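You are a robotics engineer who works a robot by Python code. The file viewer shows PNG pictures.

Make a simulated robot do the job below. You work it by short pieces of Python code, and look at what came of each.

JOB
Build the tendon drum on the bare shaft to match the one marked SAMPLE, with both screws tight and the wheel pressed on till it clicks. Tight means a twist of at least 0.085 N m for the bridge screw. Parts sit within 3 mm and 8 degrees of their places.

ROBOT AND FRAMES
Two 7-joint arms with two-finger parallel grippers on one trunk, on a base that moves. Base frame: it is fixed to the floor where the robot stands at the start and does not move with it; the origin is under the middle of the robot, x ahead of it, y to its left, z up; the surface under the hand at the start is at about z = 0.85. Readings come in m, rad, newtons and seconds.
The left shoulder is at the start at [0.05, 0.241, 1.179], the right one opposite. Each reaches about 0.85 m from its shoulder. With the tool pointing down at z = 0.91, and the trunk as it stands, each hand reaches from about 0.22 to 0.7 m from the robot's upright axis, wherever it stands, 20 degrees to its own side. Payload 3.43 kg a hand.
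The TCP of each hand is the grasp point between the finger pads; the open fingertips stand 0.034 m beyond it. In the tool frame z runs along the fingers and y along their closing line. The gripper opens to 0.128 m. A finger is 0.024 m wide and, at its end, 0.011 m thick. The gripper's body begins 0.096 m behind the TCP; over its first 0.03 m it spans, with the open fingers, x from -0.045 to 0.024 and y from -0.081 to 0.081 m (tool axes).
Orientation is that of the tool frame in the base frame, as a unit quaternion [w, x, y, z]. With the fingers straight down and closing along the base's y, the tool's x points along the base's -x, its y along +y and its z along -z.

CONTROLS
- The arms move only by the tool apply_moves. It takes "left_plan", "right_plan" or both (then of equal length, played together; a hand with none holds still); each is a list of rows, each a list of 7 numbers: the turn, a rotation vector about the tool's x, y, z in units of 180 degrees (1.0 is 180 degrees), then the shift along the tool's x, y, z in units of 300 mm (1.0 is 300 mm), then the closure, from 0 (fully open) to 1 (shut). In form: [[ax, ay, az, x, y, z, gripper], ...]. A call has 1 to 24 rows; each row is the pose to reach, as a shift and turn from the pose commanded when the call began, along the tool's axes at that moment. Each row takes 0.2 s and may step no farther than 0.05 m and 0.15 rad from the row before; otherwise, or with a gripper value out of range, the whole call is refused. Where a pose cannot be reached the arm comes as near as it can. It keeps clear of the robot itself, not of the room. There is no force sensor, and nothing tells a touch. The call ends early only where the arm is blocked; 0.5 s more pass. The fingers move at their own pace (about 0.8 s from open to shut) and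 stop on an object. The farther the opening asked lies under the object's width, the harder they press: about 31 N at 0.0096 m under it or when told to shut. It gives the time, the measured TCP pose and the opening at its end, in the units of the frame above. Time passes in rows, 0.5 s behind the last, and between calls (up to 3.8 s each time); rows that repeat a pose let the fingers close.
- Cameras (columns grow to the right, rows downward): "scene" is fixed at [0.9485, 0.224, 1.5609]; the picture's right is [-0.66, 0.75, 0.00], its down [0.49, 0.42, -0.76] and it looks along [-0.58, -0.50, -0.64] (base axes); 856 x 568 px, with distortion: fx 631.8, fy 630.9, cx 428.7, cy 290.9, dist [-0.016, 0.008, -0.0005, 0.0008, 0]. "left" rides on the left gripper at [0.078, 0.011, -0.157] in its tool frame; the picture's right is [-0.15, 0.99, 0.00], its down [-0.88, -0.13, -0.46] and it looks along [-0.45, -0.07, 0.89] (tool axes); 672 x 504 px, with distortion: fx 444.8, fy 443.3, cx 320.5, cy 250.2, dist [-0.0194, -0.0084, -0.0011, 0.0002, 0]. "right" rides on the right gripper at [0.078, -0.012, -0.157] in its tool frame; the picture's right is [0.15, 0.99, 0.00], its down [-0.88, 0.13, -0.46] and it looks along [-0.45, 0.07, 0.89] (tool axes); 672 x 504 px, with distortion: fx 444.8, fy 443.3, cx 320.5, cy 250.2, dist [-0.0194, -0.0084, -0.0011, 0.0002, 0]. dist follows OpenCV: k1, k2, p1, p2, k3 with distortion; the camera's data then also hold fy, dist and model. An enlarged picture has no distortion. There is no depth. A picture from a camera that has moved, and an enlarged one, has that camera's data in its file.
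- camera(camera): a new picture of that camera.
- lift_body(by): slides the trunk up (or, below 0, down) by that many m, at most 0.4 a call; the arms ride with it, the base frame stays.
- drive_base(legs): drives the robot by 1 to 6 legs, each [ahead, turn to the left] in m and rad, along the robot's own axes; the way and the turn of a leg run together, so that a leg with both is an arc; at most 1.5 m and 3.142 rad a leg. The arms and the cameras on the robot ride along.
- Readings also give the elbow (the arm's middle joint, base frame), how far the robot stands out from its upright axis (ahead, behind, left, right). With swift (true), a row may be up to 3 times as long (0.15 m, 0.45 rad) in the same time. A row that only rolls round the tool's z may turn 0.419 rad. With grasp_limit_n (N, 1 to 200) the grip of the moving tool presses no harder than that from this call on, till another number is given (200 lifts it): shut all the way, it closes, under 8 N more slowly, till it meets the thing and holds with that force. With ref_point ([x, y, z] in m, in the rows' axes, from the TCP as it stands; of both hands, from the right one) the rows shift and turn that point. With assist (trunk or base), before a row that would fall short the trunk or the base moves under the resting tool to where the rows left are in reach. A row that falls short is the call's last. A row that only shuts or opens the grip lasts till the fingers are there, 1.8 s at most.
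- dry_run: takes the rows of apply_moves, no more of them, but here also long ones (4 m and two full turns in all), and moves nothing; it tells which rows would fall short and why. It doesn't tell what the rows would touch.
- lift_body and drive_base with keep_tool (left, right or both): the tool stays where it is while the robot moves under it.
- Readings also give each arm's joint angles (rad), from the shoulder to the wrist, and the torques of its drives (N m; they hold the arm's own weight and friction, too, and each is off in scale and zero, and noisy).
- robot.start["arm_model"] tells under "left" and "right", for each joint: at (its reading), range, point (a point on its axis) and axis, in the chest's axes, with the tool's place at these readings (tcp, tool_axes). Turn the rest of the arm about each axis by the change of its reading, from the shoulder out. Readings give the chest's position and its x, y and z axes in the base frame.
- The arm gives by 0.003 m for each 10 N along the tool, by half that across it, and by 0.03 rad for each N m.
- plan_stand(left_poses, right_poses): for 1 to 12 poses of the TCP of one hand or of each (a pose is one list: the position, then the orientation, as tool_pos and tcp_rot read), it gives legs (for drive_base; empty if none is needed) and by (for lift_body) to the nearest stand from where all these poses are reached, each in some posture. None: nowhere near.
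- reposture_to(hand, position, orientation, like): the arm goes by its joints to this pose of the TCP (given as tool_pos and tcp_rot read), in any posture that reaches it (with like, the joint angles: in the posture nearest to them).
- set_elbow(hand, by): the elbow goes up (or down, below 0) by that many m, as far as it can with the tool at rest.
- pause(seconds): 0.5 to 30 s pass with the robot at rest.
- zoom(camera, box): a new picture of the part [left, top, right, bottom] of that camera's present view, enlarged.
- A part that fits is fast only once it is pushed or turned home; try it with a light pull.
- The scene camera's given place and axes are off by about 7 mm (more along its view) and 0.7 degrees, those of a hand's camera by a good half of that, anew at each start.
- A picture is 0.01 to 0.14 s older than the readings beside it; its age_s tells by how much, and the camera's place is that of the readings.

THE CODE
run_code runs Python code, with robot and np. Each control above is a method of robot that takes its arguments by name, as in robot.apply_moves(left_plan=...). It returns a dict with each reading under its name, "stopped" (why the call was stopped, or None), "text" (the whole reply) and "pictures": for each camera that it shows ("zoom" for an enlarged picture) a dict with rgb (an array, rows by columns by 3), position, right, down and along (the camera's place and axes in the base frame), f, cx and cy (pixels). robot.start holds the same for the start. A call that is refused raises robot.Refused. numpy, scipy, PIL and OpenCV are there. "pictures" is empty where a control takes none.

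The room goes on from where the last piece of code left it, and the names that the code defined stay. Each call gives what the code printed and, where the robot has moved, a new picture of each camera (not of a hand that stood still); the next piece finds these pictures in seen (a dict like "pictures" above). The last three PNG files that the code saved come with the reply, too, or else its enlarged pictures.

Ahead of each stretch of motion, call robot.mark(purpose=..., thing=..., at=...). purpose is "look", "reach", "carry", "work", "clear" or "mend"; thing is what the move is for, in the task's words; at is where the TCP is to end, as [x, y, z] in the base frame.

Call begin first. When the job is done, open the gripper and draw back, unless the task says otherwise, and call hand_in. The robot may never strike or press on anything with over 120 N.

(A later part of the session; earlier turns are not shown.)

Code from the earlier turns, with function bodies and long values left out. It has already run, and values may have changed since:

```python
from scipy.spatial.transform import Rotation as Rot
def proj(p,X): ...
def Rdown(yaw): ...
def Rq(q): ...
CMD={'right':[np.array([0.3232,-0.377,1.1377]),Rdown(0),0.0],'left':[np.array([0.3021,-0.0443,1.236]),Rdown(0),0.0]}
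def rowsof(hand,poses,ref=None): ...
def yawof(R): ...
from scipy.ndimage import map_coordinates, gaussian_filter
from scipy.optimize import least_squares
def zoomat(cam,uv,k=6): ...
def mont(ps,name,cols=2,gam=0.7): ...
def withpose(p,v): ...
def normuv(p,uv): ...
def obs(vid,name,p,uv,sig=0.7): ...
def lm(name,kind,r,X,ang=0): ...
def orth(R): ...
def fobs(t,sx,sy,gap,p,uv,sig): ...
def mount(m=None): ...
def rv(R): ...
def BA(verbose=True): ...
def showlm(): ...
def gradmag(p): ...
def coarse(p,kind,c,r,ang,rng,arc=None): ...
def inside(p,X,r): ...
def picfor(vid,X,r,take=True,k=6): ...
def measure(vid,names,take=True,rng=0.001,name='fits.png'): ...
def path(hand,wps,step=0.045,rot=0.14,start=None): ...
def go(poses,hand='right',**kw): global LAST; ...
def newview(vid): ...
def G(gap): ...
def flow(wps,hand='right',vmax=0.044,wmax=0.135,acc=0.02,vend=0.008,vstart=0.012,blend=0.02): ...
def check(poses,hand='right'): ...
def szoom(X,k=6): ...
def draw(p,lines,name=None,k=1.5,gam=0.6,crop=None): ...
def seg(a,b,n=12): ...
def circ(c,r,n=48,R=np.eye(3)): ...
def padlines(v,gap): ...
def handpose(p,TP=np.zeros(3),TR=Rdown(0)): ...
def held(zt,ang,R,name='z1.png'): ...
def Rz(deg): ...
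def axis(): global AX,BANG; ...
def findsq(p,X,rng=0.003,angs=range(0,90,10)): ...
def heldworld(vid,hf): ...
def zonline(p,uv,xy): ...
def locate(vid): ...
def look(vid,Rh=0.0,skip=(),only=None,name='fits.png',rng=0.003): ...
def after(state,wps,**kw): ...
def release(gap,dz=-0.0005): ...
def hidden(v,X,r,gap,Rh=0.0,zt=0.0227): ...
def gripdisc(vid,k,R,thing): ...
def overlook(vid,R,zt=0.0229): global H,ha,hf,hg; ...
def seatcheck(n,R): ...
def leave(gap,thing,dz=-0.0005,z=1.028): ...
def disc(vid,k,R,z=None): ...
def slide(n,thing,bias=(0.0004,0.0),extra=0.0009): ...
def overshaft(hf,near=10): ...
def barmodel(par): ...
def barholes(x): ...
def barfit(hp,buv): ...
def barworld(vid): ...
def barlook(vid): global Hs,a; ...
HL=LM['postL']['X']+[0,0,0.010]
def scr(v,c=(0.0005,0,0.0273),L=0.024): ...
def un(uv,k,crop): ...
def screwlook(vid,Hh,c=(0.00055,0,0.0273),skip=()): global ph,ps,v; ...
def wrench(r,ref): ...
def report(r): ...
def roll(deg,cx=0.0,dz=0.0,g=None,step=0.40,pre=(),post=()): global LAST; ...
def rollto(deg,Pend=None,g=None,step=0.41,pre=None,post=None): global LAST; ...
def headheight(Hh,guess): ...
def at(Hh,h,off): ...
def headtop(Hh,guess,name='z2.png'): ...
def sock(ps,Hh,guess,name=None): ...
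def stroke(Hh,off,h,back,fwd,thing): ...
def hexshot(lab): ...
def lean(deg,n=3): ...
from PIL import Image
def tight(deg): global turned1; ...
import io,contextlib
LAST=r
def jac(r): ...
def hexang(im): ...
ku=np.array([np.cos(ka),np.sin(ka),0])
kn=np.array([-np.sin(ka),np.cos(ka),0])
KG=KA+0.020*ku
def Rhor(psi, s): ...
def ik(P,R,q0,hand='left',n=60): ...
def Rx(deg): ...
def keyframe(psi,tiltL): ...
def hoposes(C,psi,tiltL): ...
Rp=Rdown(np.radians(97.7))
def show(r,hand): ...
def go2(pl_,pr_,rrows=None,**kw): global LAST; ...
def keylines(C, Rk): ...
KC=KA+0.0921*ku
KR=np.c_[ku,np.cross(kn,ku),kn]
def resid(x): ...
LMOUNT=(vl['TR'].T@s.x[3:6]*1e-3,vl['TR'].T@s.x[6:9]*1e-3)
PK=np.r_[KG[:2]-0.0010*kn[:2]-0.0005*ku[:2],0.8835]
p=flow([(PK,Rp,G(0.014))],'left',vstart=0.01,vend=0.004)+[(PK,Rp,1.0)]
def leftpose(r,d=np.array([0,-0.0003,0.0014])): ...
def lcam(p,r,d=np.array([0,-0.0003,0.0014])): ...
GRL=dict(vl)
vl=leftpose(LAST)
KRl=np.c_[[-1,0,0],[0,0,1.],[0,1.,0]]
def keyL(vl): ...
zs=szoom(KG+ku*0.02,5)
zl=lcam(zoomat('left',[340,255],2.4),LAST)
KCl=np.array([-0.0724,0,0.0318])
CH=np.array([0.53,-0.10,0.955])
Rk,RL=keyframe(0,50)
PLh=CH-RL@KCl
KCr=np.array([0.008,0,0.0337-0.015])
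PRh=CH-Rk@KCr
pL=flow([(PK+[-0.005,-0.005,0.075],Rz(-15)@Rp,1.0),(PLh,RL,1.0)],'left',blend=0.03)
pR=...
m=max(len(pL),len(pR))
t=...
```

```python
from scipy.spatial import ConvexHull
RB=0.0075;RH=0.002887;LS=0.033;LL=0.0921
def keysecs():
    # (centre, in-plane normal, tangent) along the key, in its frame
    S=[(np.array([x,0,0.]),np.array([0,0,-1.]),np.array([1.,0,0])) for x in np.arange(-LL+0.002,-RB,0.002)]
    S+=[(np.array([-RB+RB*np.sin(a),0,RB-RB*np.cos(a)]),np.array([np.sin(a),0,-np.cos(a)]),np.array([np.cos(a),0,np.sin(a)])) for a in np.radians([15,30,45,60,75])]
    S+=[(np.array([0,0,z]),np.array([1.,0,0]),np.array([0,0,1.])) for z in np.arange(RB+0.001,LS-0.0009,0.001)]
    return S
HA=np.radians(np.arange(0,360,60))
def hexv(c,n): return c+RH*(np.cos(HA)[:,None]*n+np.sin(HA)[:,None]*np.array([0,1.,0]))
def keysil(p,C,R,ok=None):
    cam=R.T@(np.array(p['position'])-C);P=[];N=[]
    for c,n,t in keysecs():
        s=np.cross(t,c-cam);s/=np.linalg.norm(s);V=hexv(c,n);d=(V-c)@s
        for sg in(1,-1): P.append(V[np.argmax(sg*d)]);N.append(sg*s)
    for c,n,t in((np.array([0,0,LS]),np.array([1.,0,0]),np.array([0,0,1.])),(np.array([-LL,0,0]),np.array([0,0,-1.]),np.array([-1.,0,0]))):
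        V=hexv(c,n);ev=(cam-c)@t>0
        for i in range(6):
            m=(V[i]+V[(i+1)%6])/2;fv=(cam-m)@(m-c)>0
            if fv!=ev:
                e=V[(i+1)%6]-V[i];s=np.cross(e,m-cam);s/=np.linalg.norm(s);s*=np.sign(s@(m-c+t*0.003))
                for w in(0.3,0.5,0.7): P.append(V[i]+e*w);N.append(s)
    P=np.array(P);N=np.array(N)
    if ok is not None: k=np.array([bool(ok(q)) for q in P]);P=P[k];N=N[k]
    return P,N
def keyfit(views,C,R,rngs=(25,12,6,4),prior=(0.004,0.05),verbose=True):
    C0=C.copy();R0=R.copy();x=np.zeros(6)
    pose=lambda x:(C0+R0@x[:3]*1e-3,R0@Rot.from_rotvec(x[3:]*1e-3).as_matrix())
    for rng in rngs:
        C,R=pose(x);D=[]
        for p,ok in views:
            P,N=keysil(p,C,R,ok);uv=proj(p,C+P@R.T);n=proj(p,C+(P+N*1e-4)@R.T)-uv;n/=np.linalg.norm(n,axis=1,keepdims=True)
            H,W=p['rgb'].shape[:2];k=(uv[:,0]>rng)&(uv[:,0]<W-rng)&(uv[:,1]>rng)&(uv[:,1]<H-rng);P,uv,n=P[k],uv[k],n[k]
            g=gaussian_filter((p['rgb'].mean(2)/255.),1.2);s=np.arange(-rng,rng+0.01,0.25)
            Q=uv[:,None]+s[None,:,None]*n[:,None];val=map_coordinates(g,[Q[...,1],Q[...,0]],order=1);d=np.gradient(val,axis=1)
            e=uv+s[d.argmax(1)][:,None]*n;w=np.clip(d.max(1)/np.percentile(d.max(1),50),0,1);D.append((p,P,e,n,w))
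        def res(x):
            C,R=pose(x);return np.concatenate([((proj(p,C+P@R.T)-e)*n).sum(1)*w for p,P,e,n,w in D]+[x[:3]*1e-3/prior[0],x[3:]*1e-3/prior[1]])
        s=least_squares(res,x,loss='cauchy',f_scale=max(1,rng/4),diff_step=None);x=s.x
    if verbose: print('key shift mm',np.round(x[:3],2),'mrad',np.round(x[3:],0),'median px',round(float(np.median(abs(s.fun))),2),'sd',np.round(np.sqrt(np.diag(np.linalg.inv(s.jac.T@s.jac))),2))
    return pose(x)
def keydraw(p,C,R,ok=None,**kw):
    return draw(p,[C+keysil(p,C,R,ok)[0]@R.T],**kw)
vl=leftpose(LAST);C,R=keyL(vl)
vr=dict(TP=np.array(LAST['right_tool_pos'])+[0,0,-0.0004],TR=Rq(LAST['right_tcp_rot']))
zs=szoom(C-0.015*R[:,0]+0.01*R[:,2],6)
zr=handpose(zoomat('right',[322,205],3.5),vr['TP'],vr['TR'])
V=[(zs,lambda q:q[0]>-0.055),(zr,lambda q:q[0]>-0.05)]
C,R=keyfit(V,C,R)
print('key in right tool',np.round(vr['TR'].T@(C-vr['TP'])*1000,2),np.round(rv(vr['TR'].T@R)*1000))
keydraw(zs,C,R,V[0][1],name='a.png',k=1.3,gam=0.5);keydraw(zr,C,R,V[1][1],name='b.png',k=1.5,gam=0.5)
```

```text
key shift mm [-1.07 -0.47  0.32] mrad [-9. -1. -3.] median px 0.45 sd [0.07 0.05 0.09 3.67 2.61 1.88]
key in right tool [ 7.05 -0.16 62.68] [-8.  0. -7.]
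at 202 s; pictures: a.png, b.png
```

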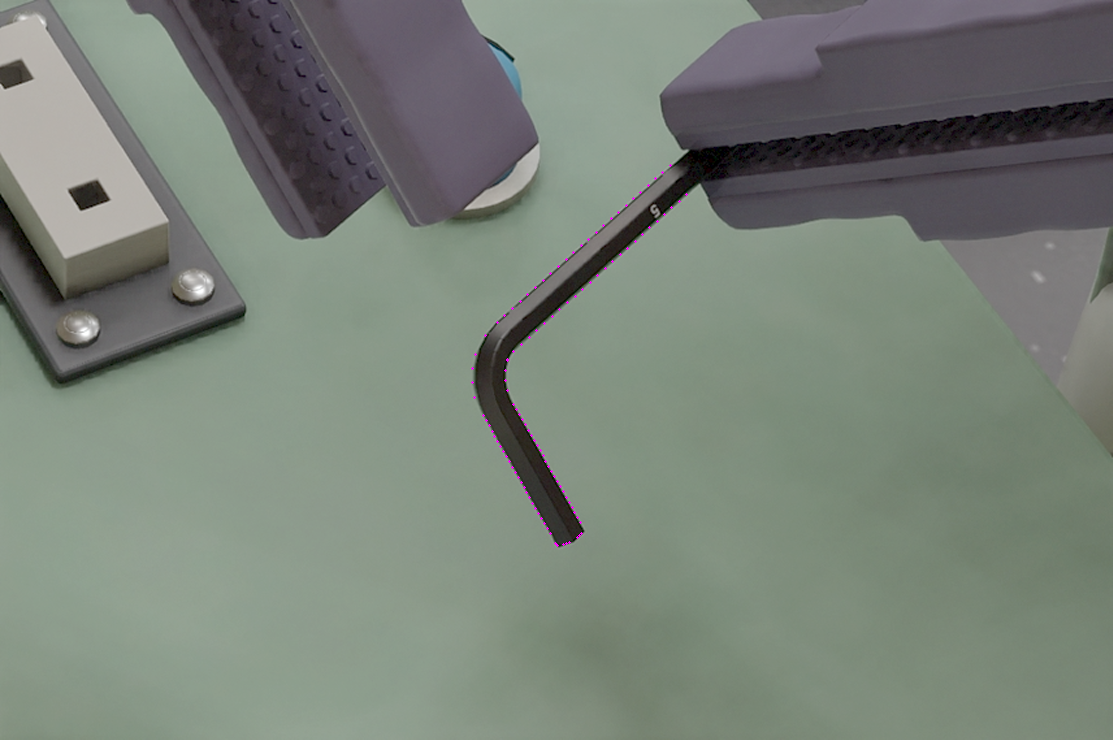

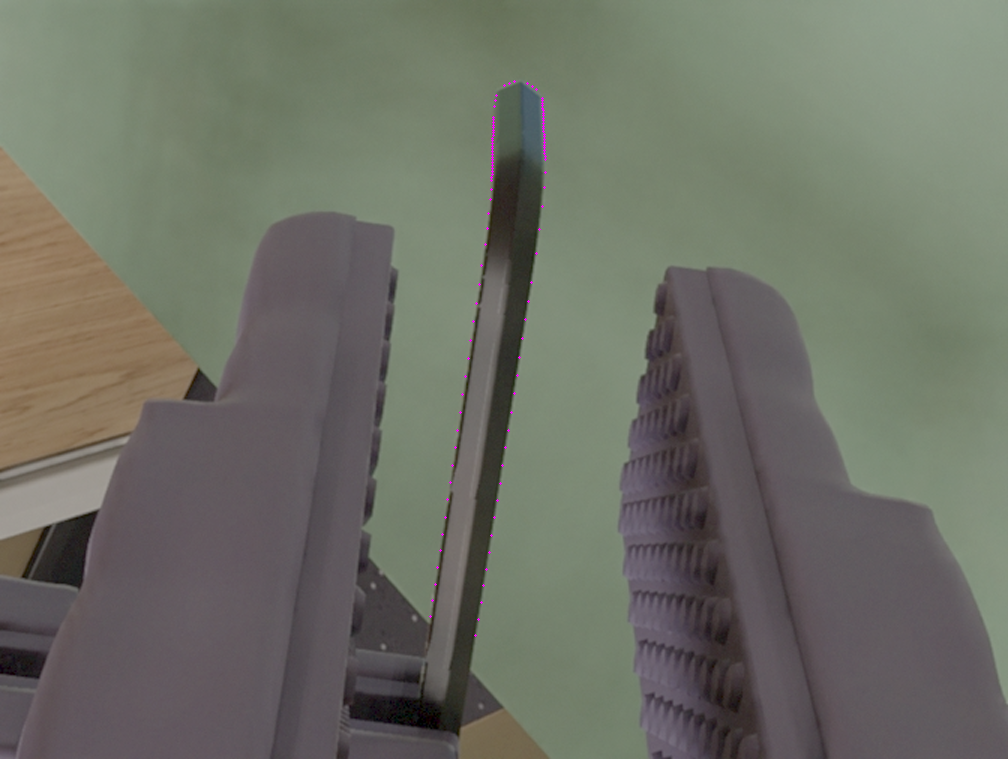

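```python
dR=vr['TR'].T@R                       # key's turn in the tool
Pc,Rc,_=CMD['right']
Pg=Pc+(C-R@KCr)-vr['TP'];Rg=Rc@dR
KEY_HO=(C.copy(),R.copy())
p=flow([(Pg,Rg,G(0.016))],vstart=0.012,vend=0.005)+[(Pg,Rg,1.0)]
print(check(p))
robot.mark(purpose='reach',thing='hex key',at=Pg.tolist())
go(p);show(LAST,'left')
HO=dict(Pg=Pg.copy(),Rg=Rg.copy(),r=LAST)
vr=dict(TP=np.array(LAST['right_tool_pos'])+[0,0,-0.0004],TR=Rq(LAST['right_tcp_rot']))
zs=szoom(C-0.015*R[:,0]+0.01*R[:,2],6);zr=handpose(zoomat('right',[324,185],6),vr['TP'],vr['TR'])
keydraw(zs,C,R,None,name='a.png',k=1.3,gam=0.5);keydraw(zr,vr['TP']+vr['TR']@KCr,vr['TR'],lambda q:q[2]>0.015,name='b.png',k=1.5,gam=0.5)
```

```text
every row is in reach
t 203.9 cmd [ 0.521  -0.1125  0.9702] yaw -179.5 err mm [-0.7 -0.3 -1.2] mrad [-0. -0. -4.] gap 0.0043
  q [0.846, 1.314, -0.892, 2.171, 1.836, -1.084, -2.274] tau [9.23, 3.37, 7.47, 0.85, 0.17, 0.44, -0.07] chest z 1.1851
   ["right joints allow a turn about the tool's z of: [5.236, -0.698]"]
left t 203.9 cmd [ 0.4576 -0.0756  0.9754] err mm [-0.9 -0.9 -0.6] mrad [-1. -3.  4.] gap 0.0044
  q [1.616, 0.346, -1.81, 1.969, -1.429, 0.485, -1.817] tau [12.38, -0.05, 7.17, 0.39, 0.02, -0.94, 0.1] elbow [0.4024, 0.3925, 1.1942] chest z 1.1851
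at 204 s; pictures: scene, right, a.png, b.png
```

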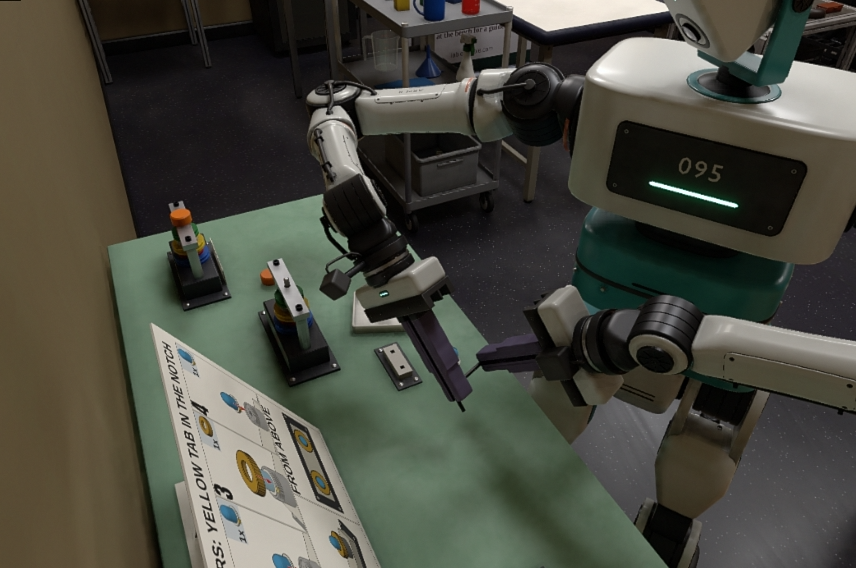

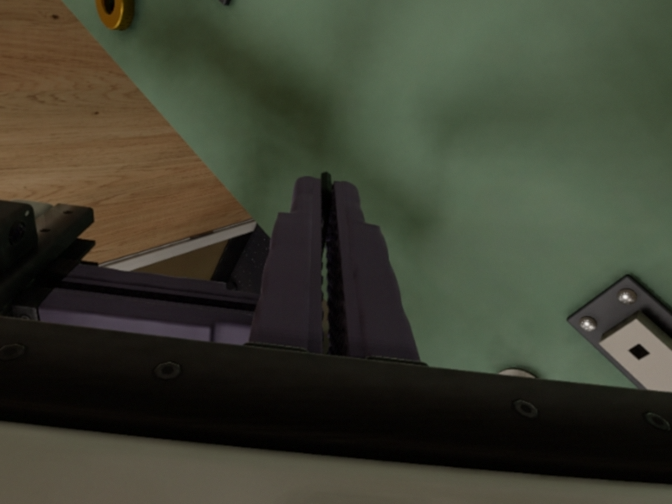

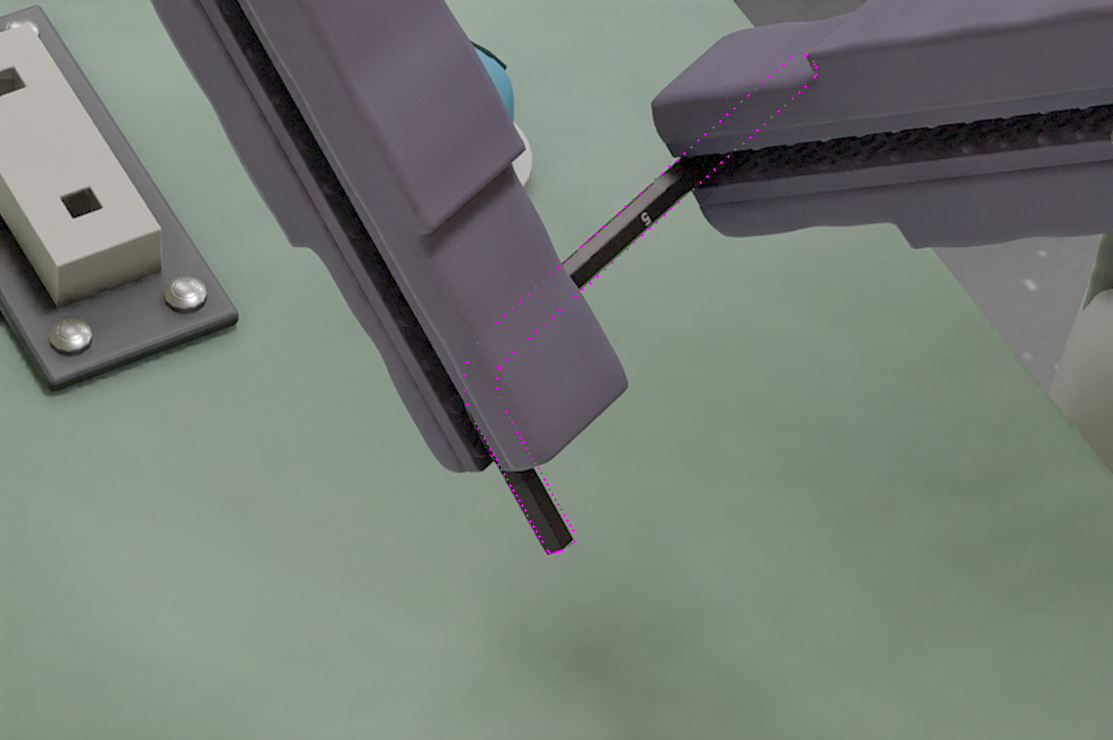

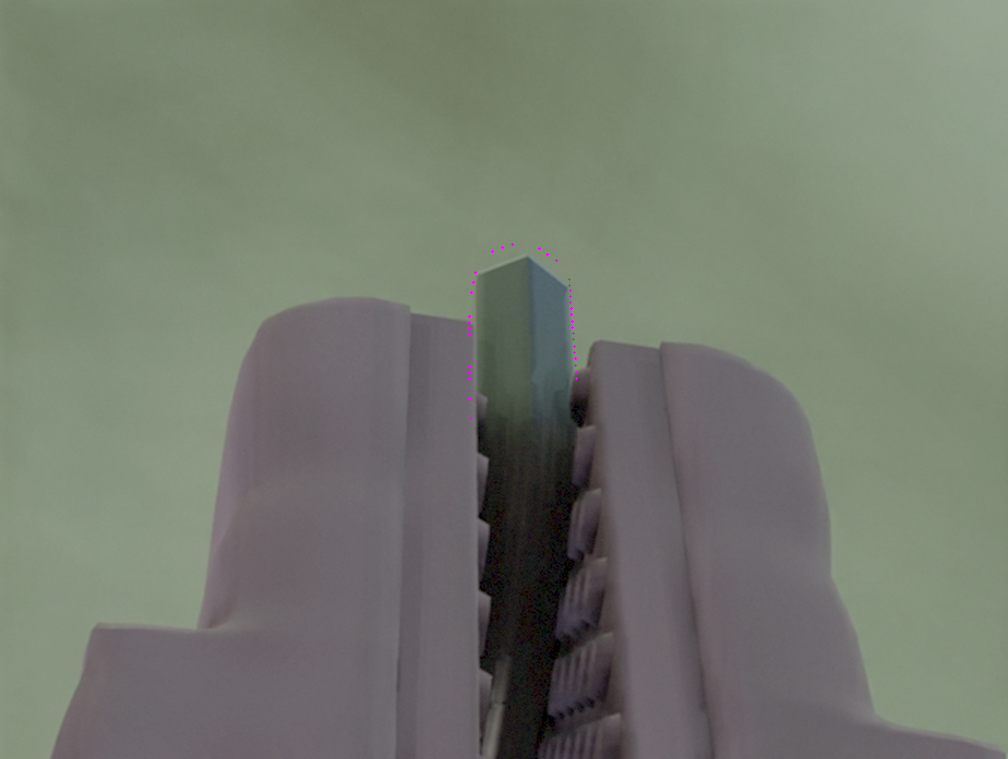

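```python
TIP=np.array([0.0078,0,0.0503]);ZH=0.9699
def keyat(Hh,h,yaw,off=np.zeros(3)):
    R=Rdown(np.radians(yaw));return np.r_[Hh[:2],ZH+h]-R@TIP-off,R
Ph,Rh_=keyat(HL,0.005,159.7,np.array([0.0002,0.0002,-0.0007]))
Pl,Rl,_=CMD['left']
robot.mark(purpose='carry',thing='hex key',at=Ph.tolist())
go([(Pl,Rl,G(0.026))],'left')
p=flow([(Pg+[0,-0.025,0.002],Rg,1.0),(np.array([0.55,-0.29,1.06]),Rx(8)@Rh_,1.0),(Ph+[0,0,0.025],Rh_,1.0),(Ph,Rh_,1.0)],blend=0.018,vstart=0.01,vend=0.005)
print(len(p),check(p),[np.round(P+R@TIP,3) for P,R,g in p])
go(p)
```

```text
t 204.7 cmd [ 0.4576 -0.0756  0.9754] yaw -0.0 err mm [-0.9 -1.  -0.6] mrad [-1. -5.  3.] gap 0.0266
  q [1.616, 0.344, -1.812, 1.969, -1.429, 0.483, -1.815] tau [11.35, 1.03, 7.61, 0.45, 0.15, -0.88, 0.01] chest z 1.1851
   ["left joints allow a turn about the tool's z of: [1.222, -6.283]"]
11 every row is in reach [array([ 0.529, -0.089,  0.932]), array([ 0.531, -0.113,  0.937]), array([ 0.536, -0.147,  0.95 ]), array([ 0.542, -0.18 ,  0.963]), array([ 0.547, -0.213,  0.978]), array([ 0.552, -0.247,  0.992]), array([ 0.556, -0.281,  1.006]), array([ 0.559, -0.323,  1.004]), array([ 0.56 , -0.348,  0.995]), array([ 0.56 , -0.352,  0.981]), array([ 0.56 , -0.352,  0.976])]
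t 207.3 cmd [ 0.553  -0.3489  1.0259] yaw 159.7 err mm [ 1.7 -1.4 -0.6] mrad [ 4. -1. -2.] gap 0.0042
  q [1.08, 1.422, -0.784, 1.929, 1.614, -1.876, -2.129] tau [7.88, 3.71, 7.84, 0.12, -0.04, 0.06, -0.04] chest z 1.1851
   ["right joints allow a turn about the tool's z of: [5.061, -0.873]"]
at 207 s; pictures: scene, right, left
```

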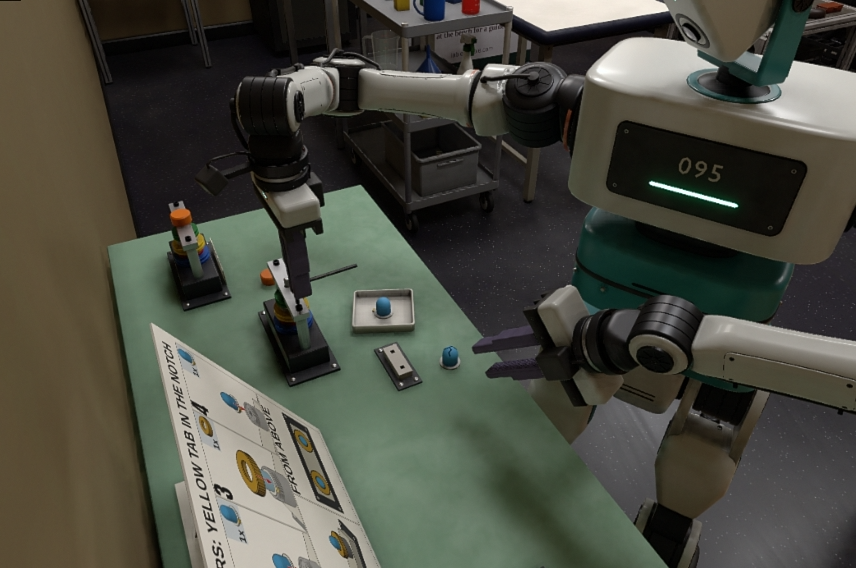

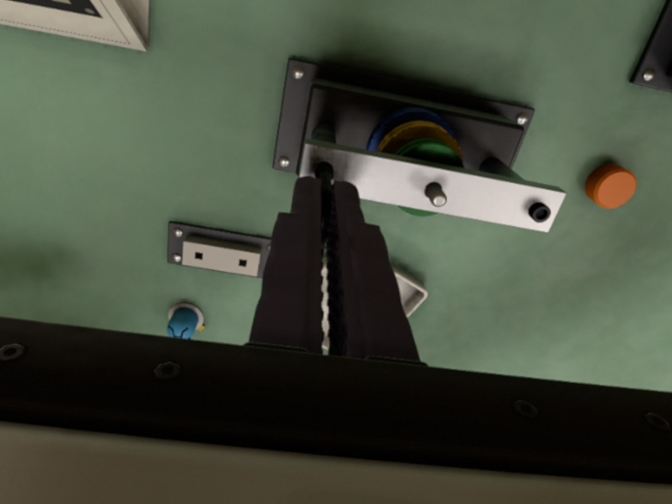

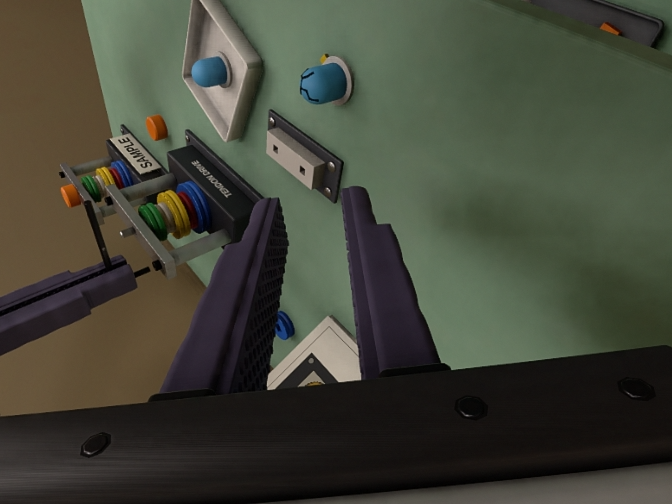

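```python
v=look('r52',skip=['rvA','rvD'])
def headl(Hh): return [circ(np.r_[Hh[:2],ZH],0.0032,24),circ(np.r_[Hh[:2],ZH-0.0005],0.005,24),circ(Hh,0.005,24)]
KCr=TIP-[0,0,LS]
def keyviews(Hh,v,C,R,name='z1.png',dl=np.zeros(3)):
    X=np.r_[Hh[:2],ZH+0.002];o=[]
    zs=szoom(X);zr=withpose(zoomat('right',[325,178]),v)
    p0=lcam(seen['left'] if 'left' in seen else PL0,LAST);zl=lcam(zoomat('left',proj(p0,X)[0]),LAST);zl['position']=zl['position']+dl
    for p,k,w,gm in((zs,4,55,0.5),(zr,2,110,0.4),(zl,4,55,0.45)):
        u=proj(p,X)[0].astype(int)
        o.append(draw(p,[C+keysil(p,C,R,lambda q:q[2]>0.015)[0]@R.T]+headl(Hh),k=k,gam=gm,crop=(u[0]-w,u[1]-w,u[0]+w,u[1]+w)))
        o.append(draw(p,[],k=k,gam=gm,crop=(u[0]-w,u[1]-w,u[0]+w,u[1]+w)))
    Image.fromarray(np.vstack([np.hstack(o[0::2]),np.hstack(o[1::2])])).save(name)
    return zs,zr,zl
PL0=seen['left']
C,R=v['TP']+v['TR']@KCr,v['TR']
zs,zr,zl=keyviews(HL,v,C,R)
zs2=szoom(C-0.035*R[:,0],5)
V=[(zs2,lambda q:(q[0]<-0.035) or (0.027<q[2]<0.031))]
keydraw(zs2,C,R,None,name='a.png',k=1.4,gam=0.5)
print('tip - socket mm',np.round((C+R[:,2]*LS-np.r_[HL[:2],ZH])*1000,2))
```

```text
r52 n 5 TCP [ 0.5537 -0.3499  1.0252] -cmd mm [ 0.76 -0.99 -0.69] tilt mrad [ 4.   0.4 -1.8] bad {}
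tip - socket mm [ 0.53 -1.01  4.99]
at 207 s; pictures: fits.png, z1.png, a.png
```

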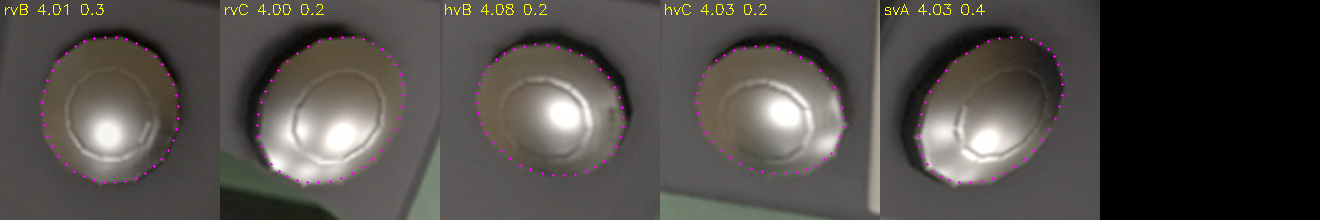

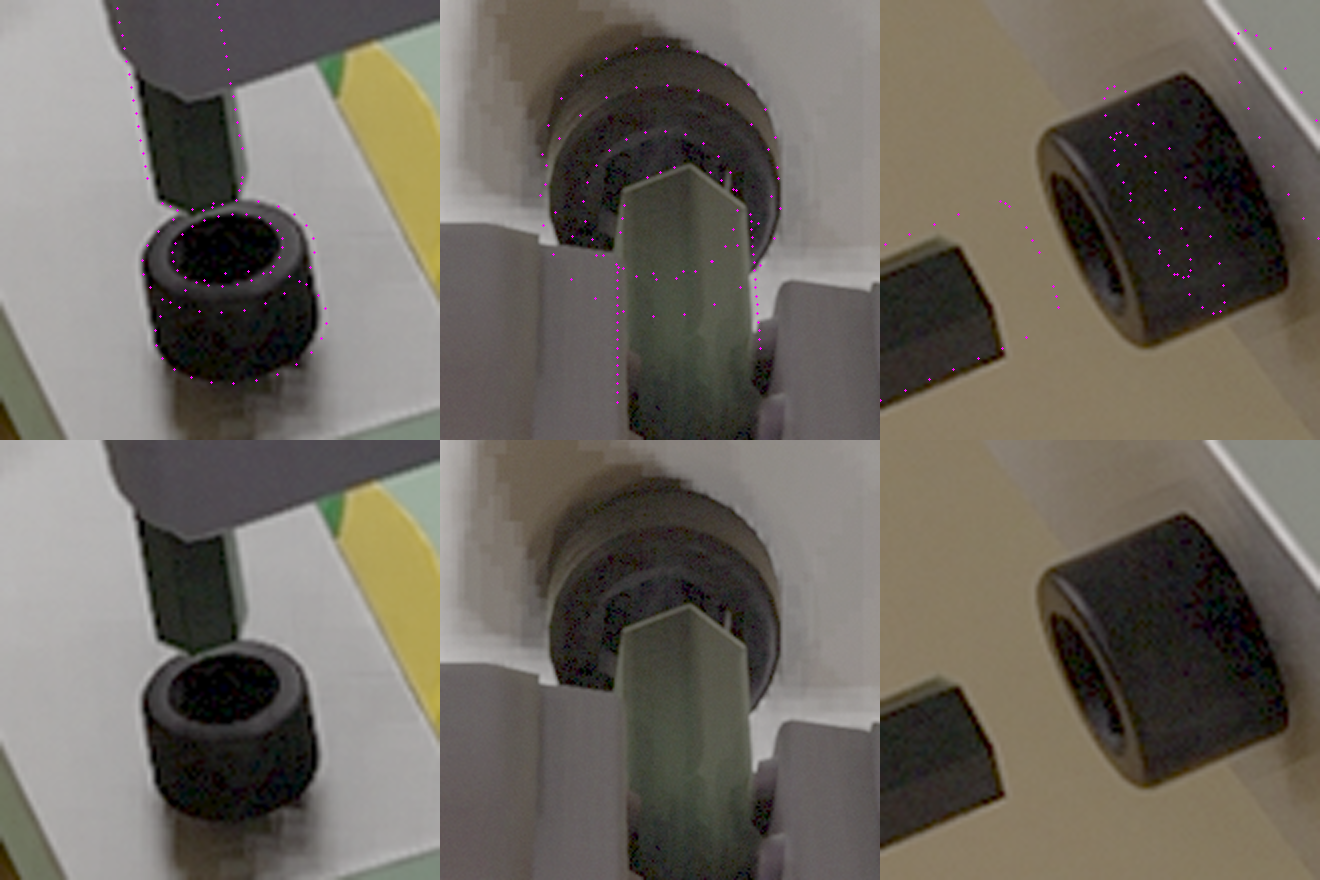

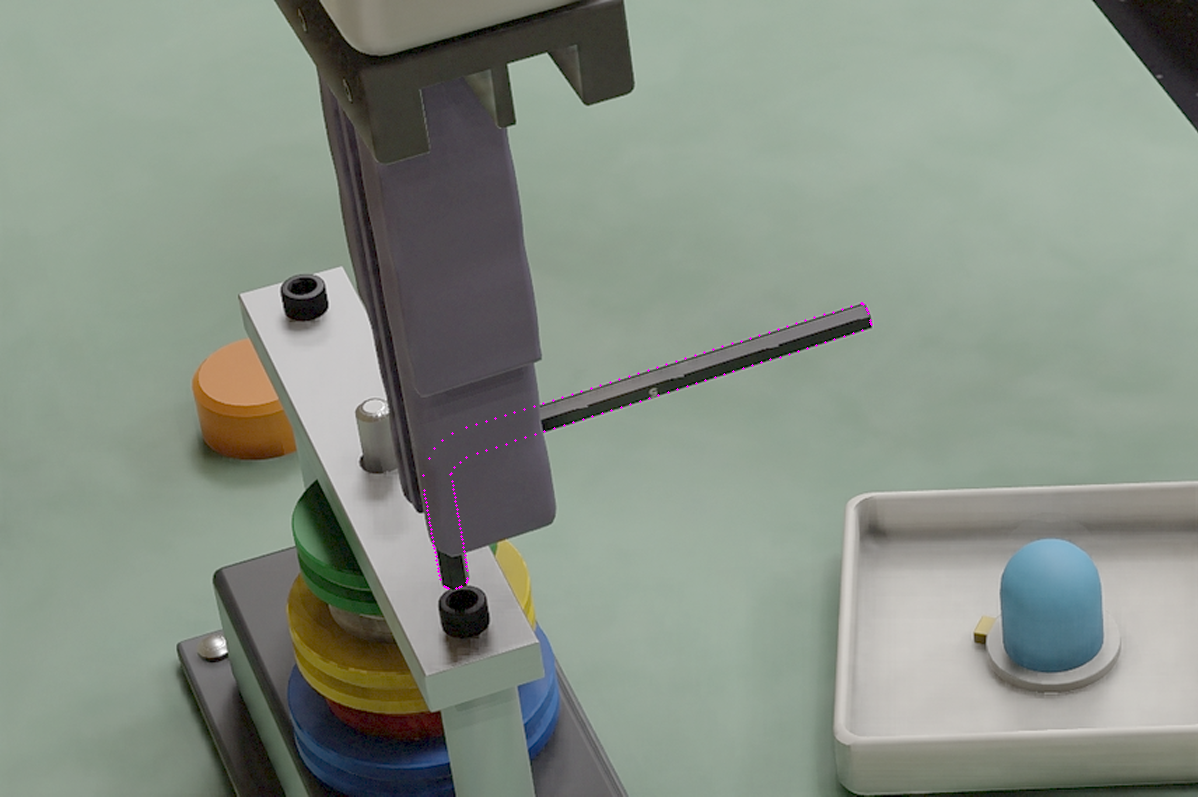

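```python
REFK=LAST
P,R,g=CMD['right'];P1=P+[-0.00042,0.00095,0]
R1=Rot.from_rotvec([-0.003,0,0.001]).as_matrix()@R;P1=P1+R@TIP-R1@TIP
robot.mark(purpose='work',thing='hex key into the second bridge screw',at=(P1+[0,0,-0.009]).tolist())
go([(P1+[0,0,-0.002],R1,g),(P1+[0,0,-0.0042],R1,g),(P1+[0,0,-0.0058],R1,g),(P1+[0,0,-0.007],R1,g)])
def keylook(vid,Hh,skip=('rvA','rvD')):
    global v
    v=look(vid,skip=list(skip));C,R=v['TP']+v['TR']@KCr,v['TR']
    print('tip - socket mm',np.round((C+R[:,2]*LS-np.r_[Hh[:2],ZH])*1000,2),'wrench',wrench(LAST,REFK))
    keyviews(Hh,v,C,R)
keylook('r53',HL)
```

```text
t 208.5 cmd [ 0.5526 -0.3478  1.0189] yaw 159.8 err mm [ 0.5 -1.9  0.7] mrad [-2. -5. -3.] gap 0.0042
  q [1.066, 1.431, -0.791, 1.946, 1.604, -1.855, -2.121] tau [7.29, 3.58, 7.03, -0.07, 0.08, 0.08, -0.06] chest z 1.1852
   ["right joints allow a turn about the tool's z of: [5.061, -0.873]"]
r53 n 5 TCP [ 0.5531 -0.3484  1.0193] -cmd mm [ 0.52 -0.57  0.42] tilt mrad [-1.8 -6.3 -2.9] bad {}
tip - socket mm [ 0.2   0.07 -0.83] wrench [-0.16  0.22 -2.12  0.03  0.01  0.02]
at 208 s; pictures: scene, right, fits.png, z1.png
```

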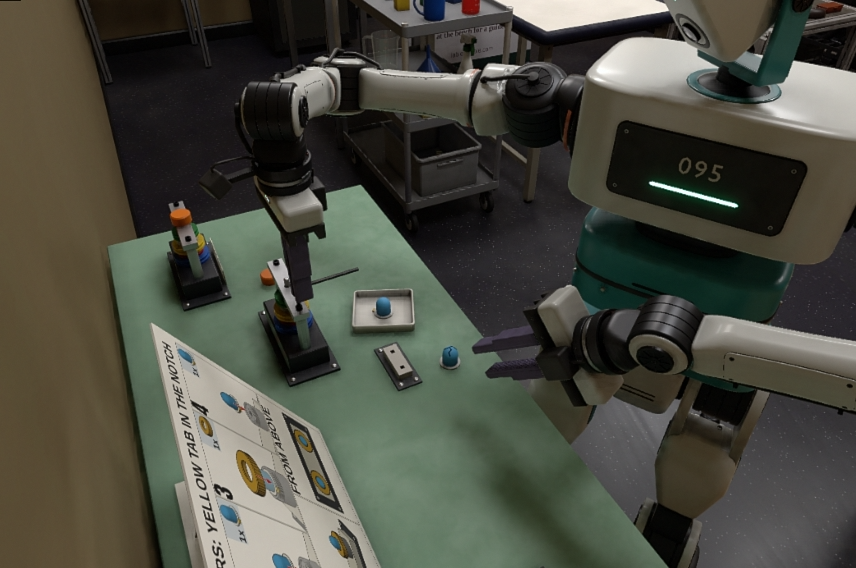

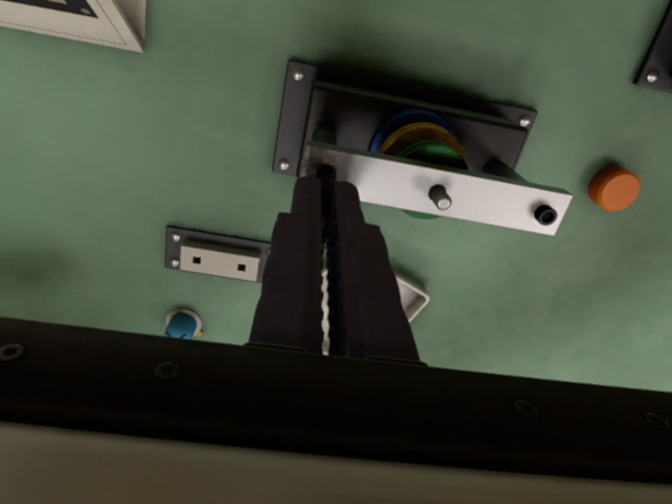

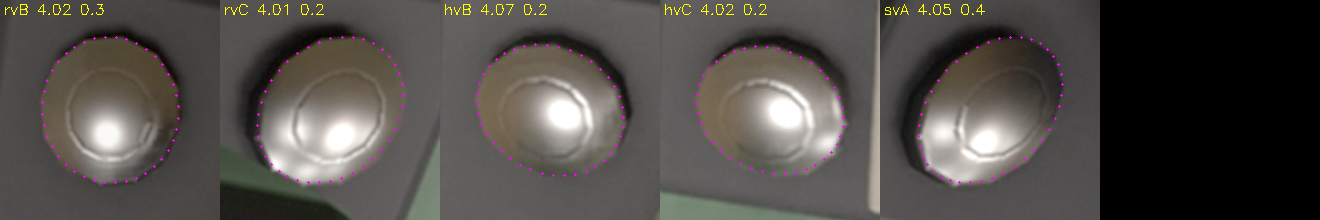

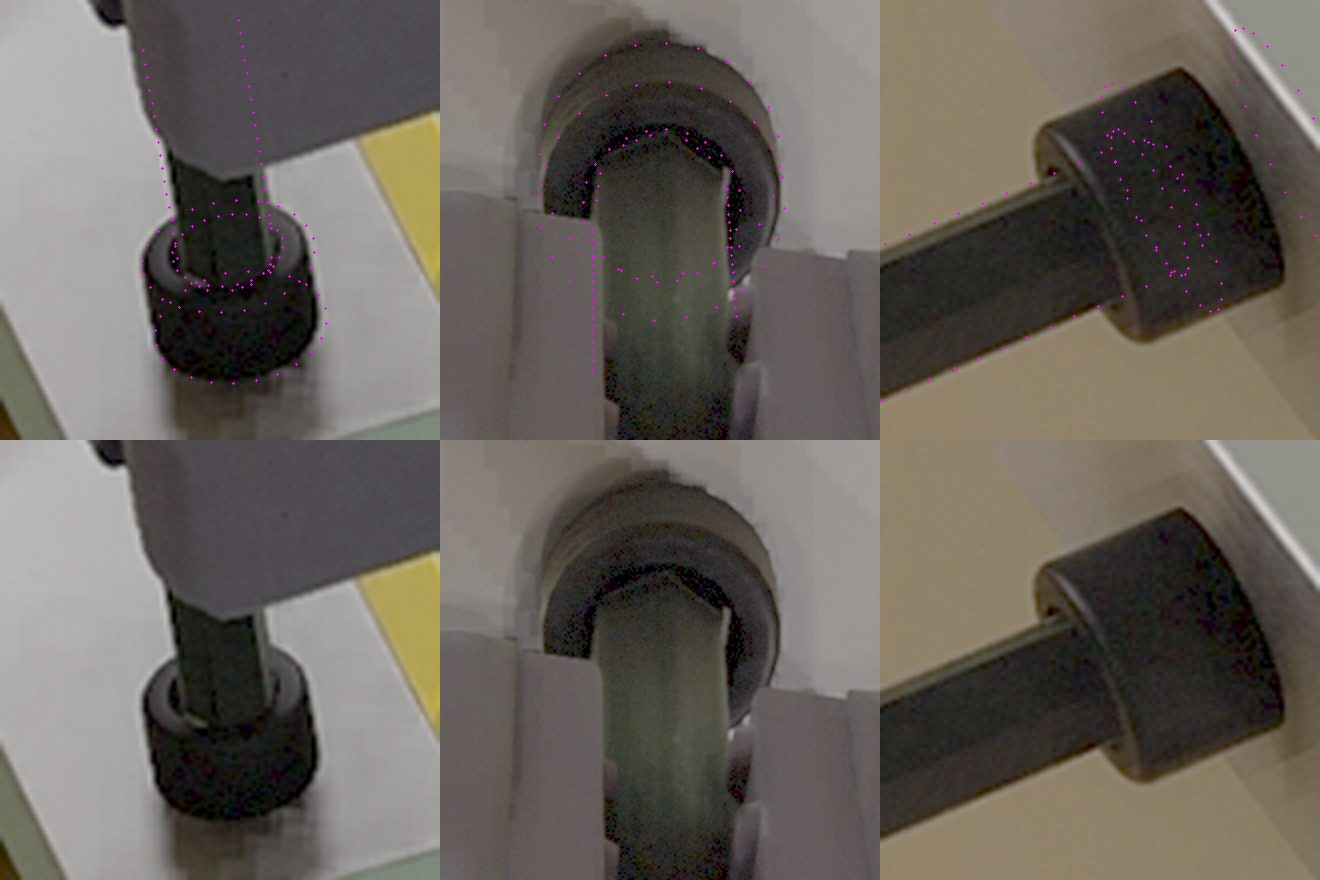

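```python
P,R,g=CMD['right']
go([(P+[0,0,-0.0012],R,g),(P+[0,0,-0.0024],R,g),(P+[0,0,-0.0032],R,g)])
keylook('r54',HL)
```

```text
t 209.2 cmd [ 0.5526 -0.3478  1.0157] yaw 159.8 err mm [ 0.9 -2.3  0.7] mrad [-2. -7. -3.] gap 0.0042
  q [1.059, 1.435, -0.792, 1.953, 1.599, -1.845, -2.119] tau [7.52, 2.74, 6.85, 0.21, 0.46, -0.15, -0.1] chest z 1.1851
   ["right joints allow a turn about the tool's z of: [5.061, -0.873]"]
r54 n 5 TCP [ 0.5531 -0.3486  1.0166] -cmd mm [ 0.58 -0.81  0.95] tilt mrad [-3.3 -8.1 -3.6] bad {}
tip - socket mm [ 0.36 -0.25 -3.48] wrench [-1.75  1.14 -1.37  0.    0.04  0.06]
at 209 s; pictures: scene, fits.png, z1.png
```

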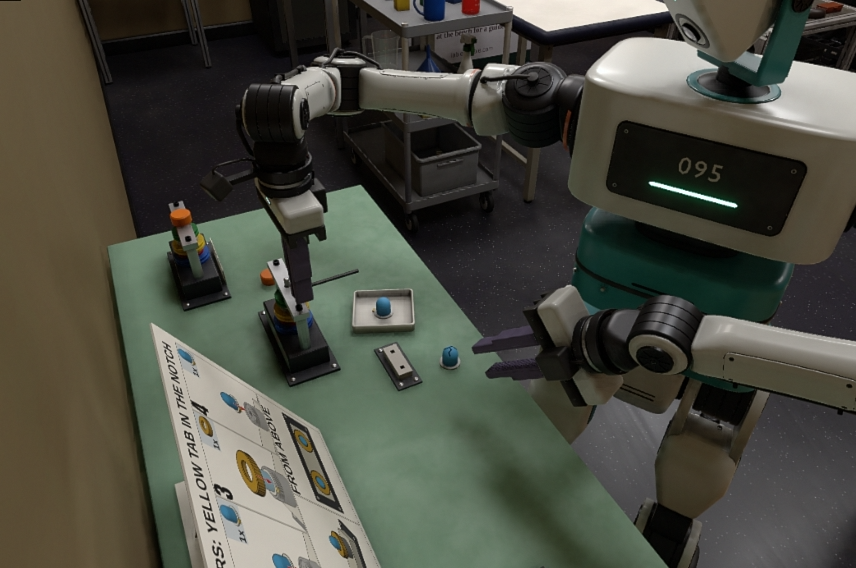

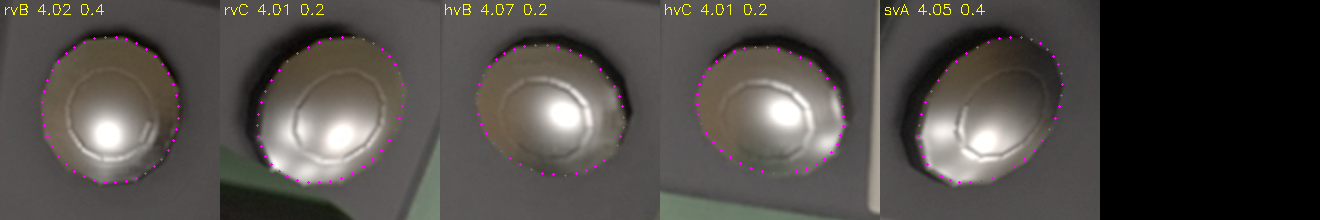

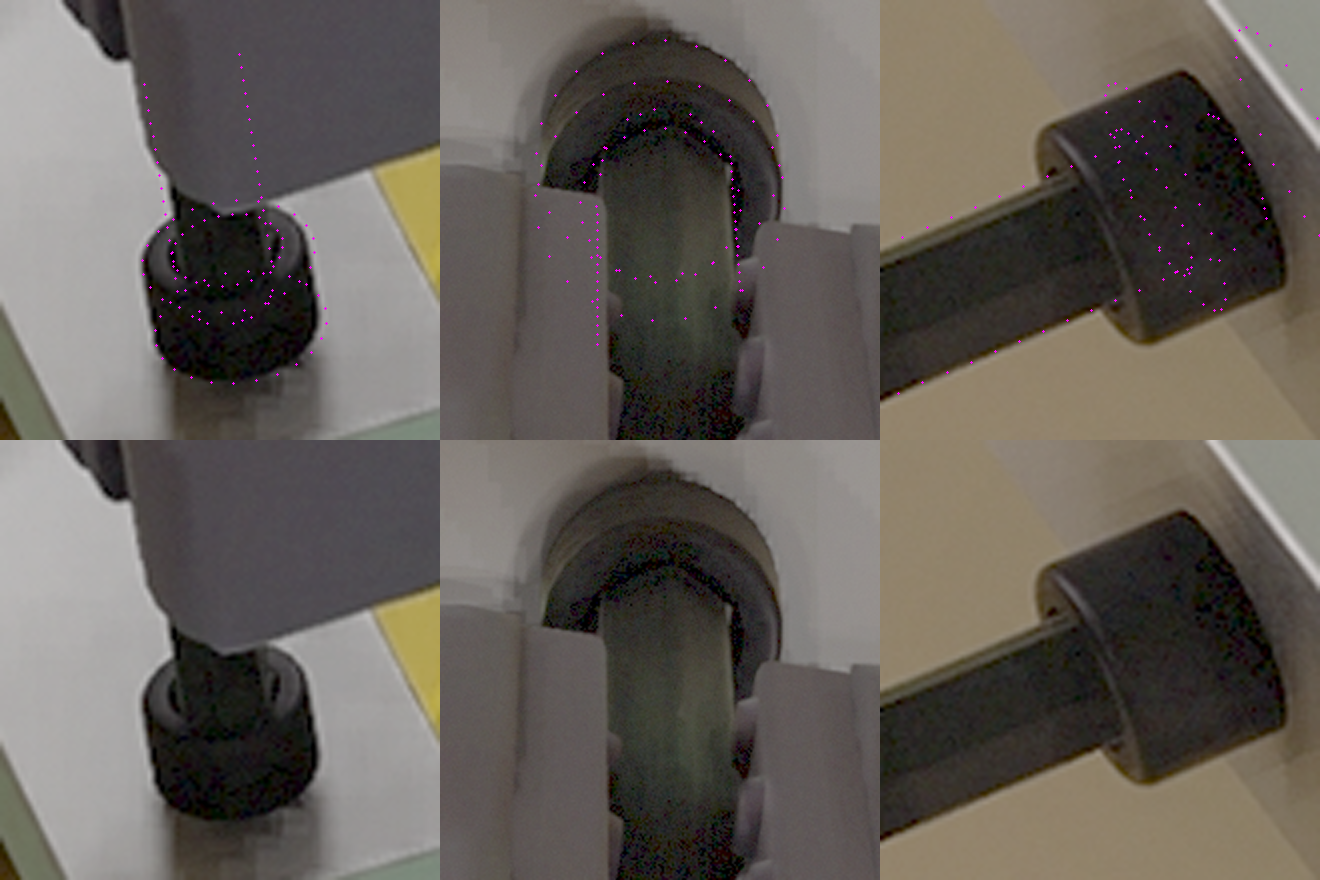

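```python
KT=[]
def twist(r):
    w=wrench(r,REFK);d=CMD['right'][1][:,0]*TIP[0]
    return -(w[5]-np.cross(d,w[:3])[2])
def keyturn(deg):
    with contextlib.redirect_stdout(io.StringIO()): r=roll(deg,cx=float(TIP[0]))
    print('yaw %.1f'%np.degrees(yawof(CMD['right'][1])),'tau7',r['right_joint torques'][6],'twist %.3f'%twist(r),'wrench',wrench(r,REFK),'gap',r['right_finger_gap'],'yaw err mrad %.0f'%(1000*rv(Rq(r['right_tcp_rot'])@CMD['right'][1].T)[2]),r['stopped'] or '')
    return r['right_joint torques'][6]
robot.mark(purpose='work',thing='second bridge screw',at=CMD['right'][0].tolist())
for d in (10,6,6):
    if keyturn(d)>0.15: break
keylook('r55',HL)
```

```text
yaw 149.8 tau7 0.14 twist 0.193 wrench [-1.86  3.08 -3.95  0.03  0.02 -0.18] gap 0.0045 yaw err mrad 10 
yaw 143.8 tau7 0.22 twist 0.270 wrench [-1.    2.26 -3.48  0.01 -0.   -0.26] gap 0.0045 yaw err mrad 9 
r55 n 4 TCP [ 0.5537 -0.347   1.0168] -cmd mm [ 0.15 -1.16  1.13] tilt mrad [-1.  -4.6  9.1] bad {}
tip - socket mm [-0.2  -0.4  -3.34] wrench [-1.    2.26 -3.48  0.01 -0.   -0.26]
at 210 s; pictures: scene, right, fits.png, z1.png
```

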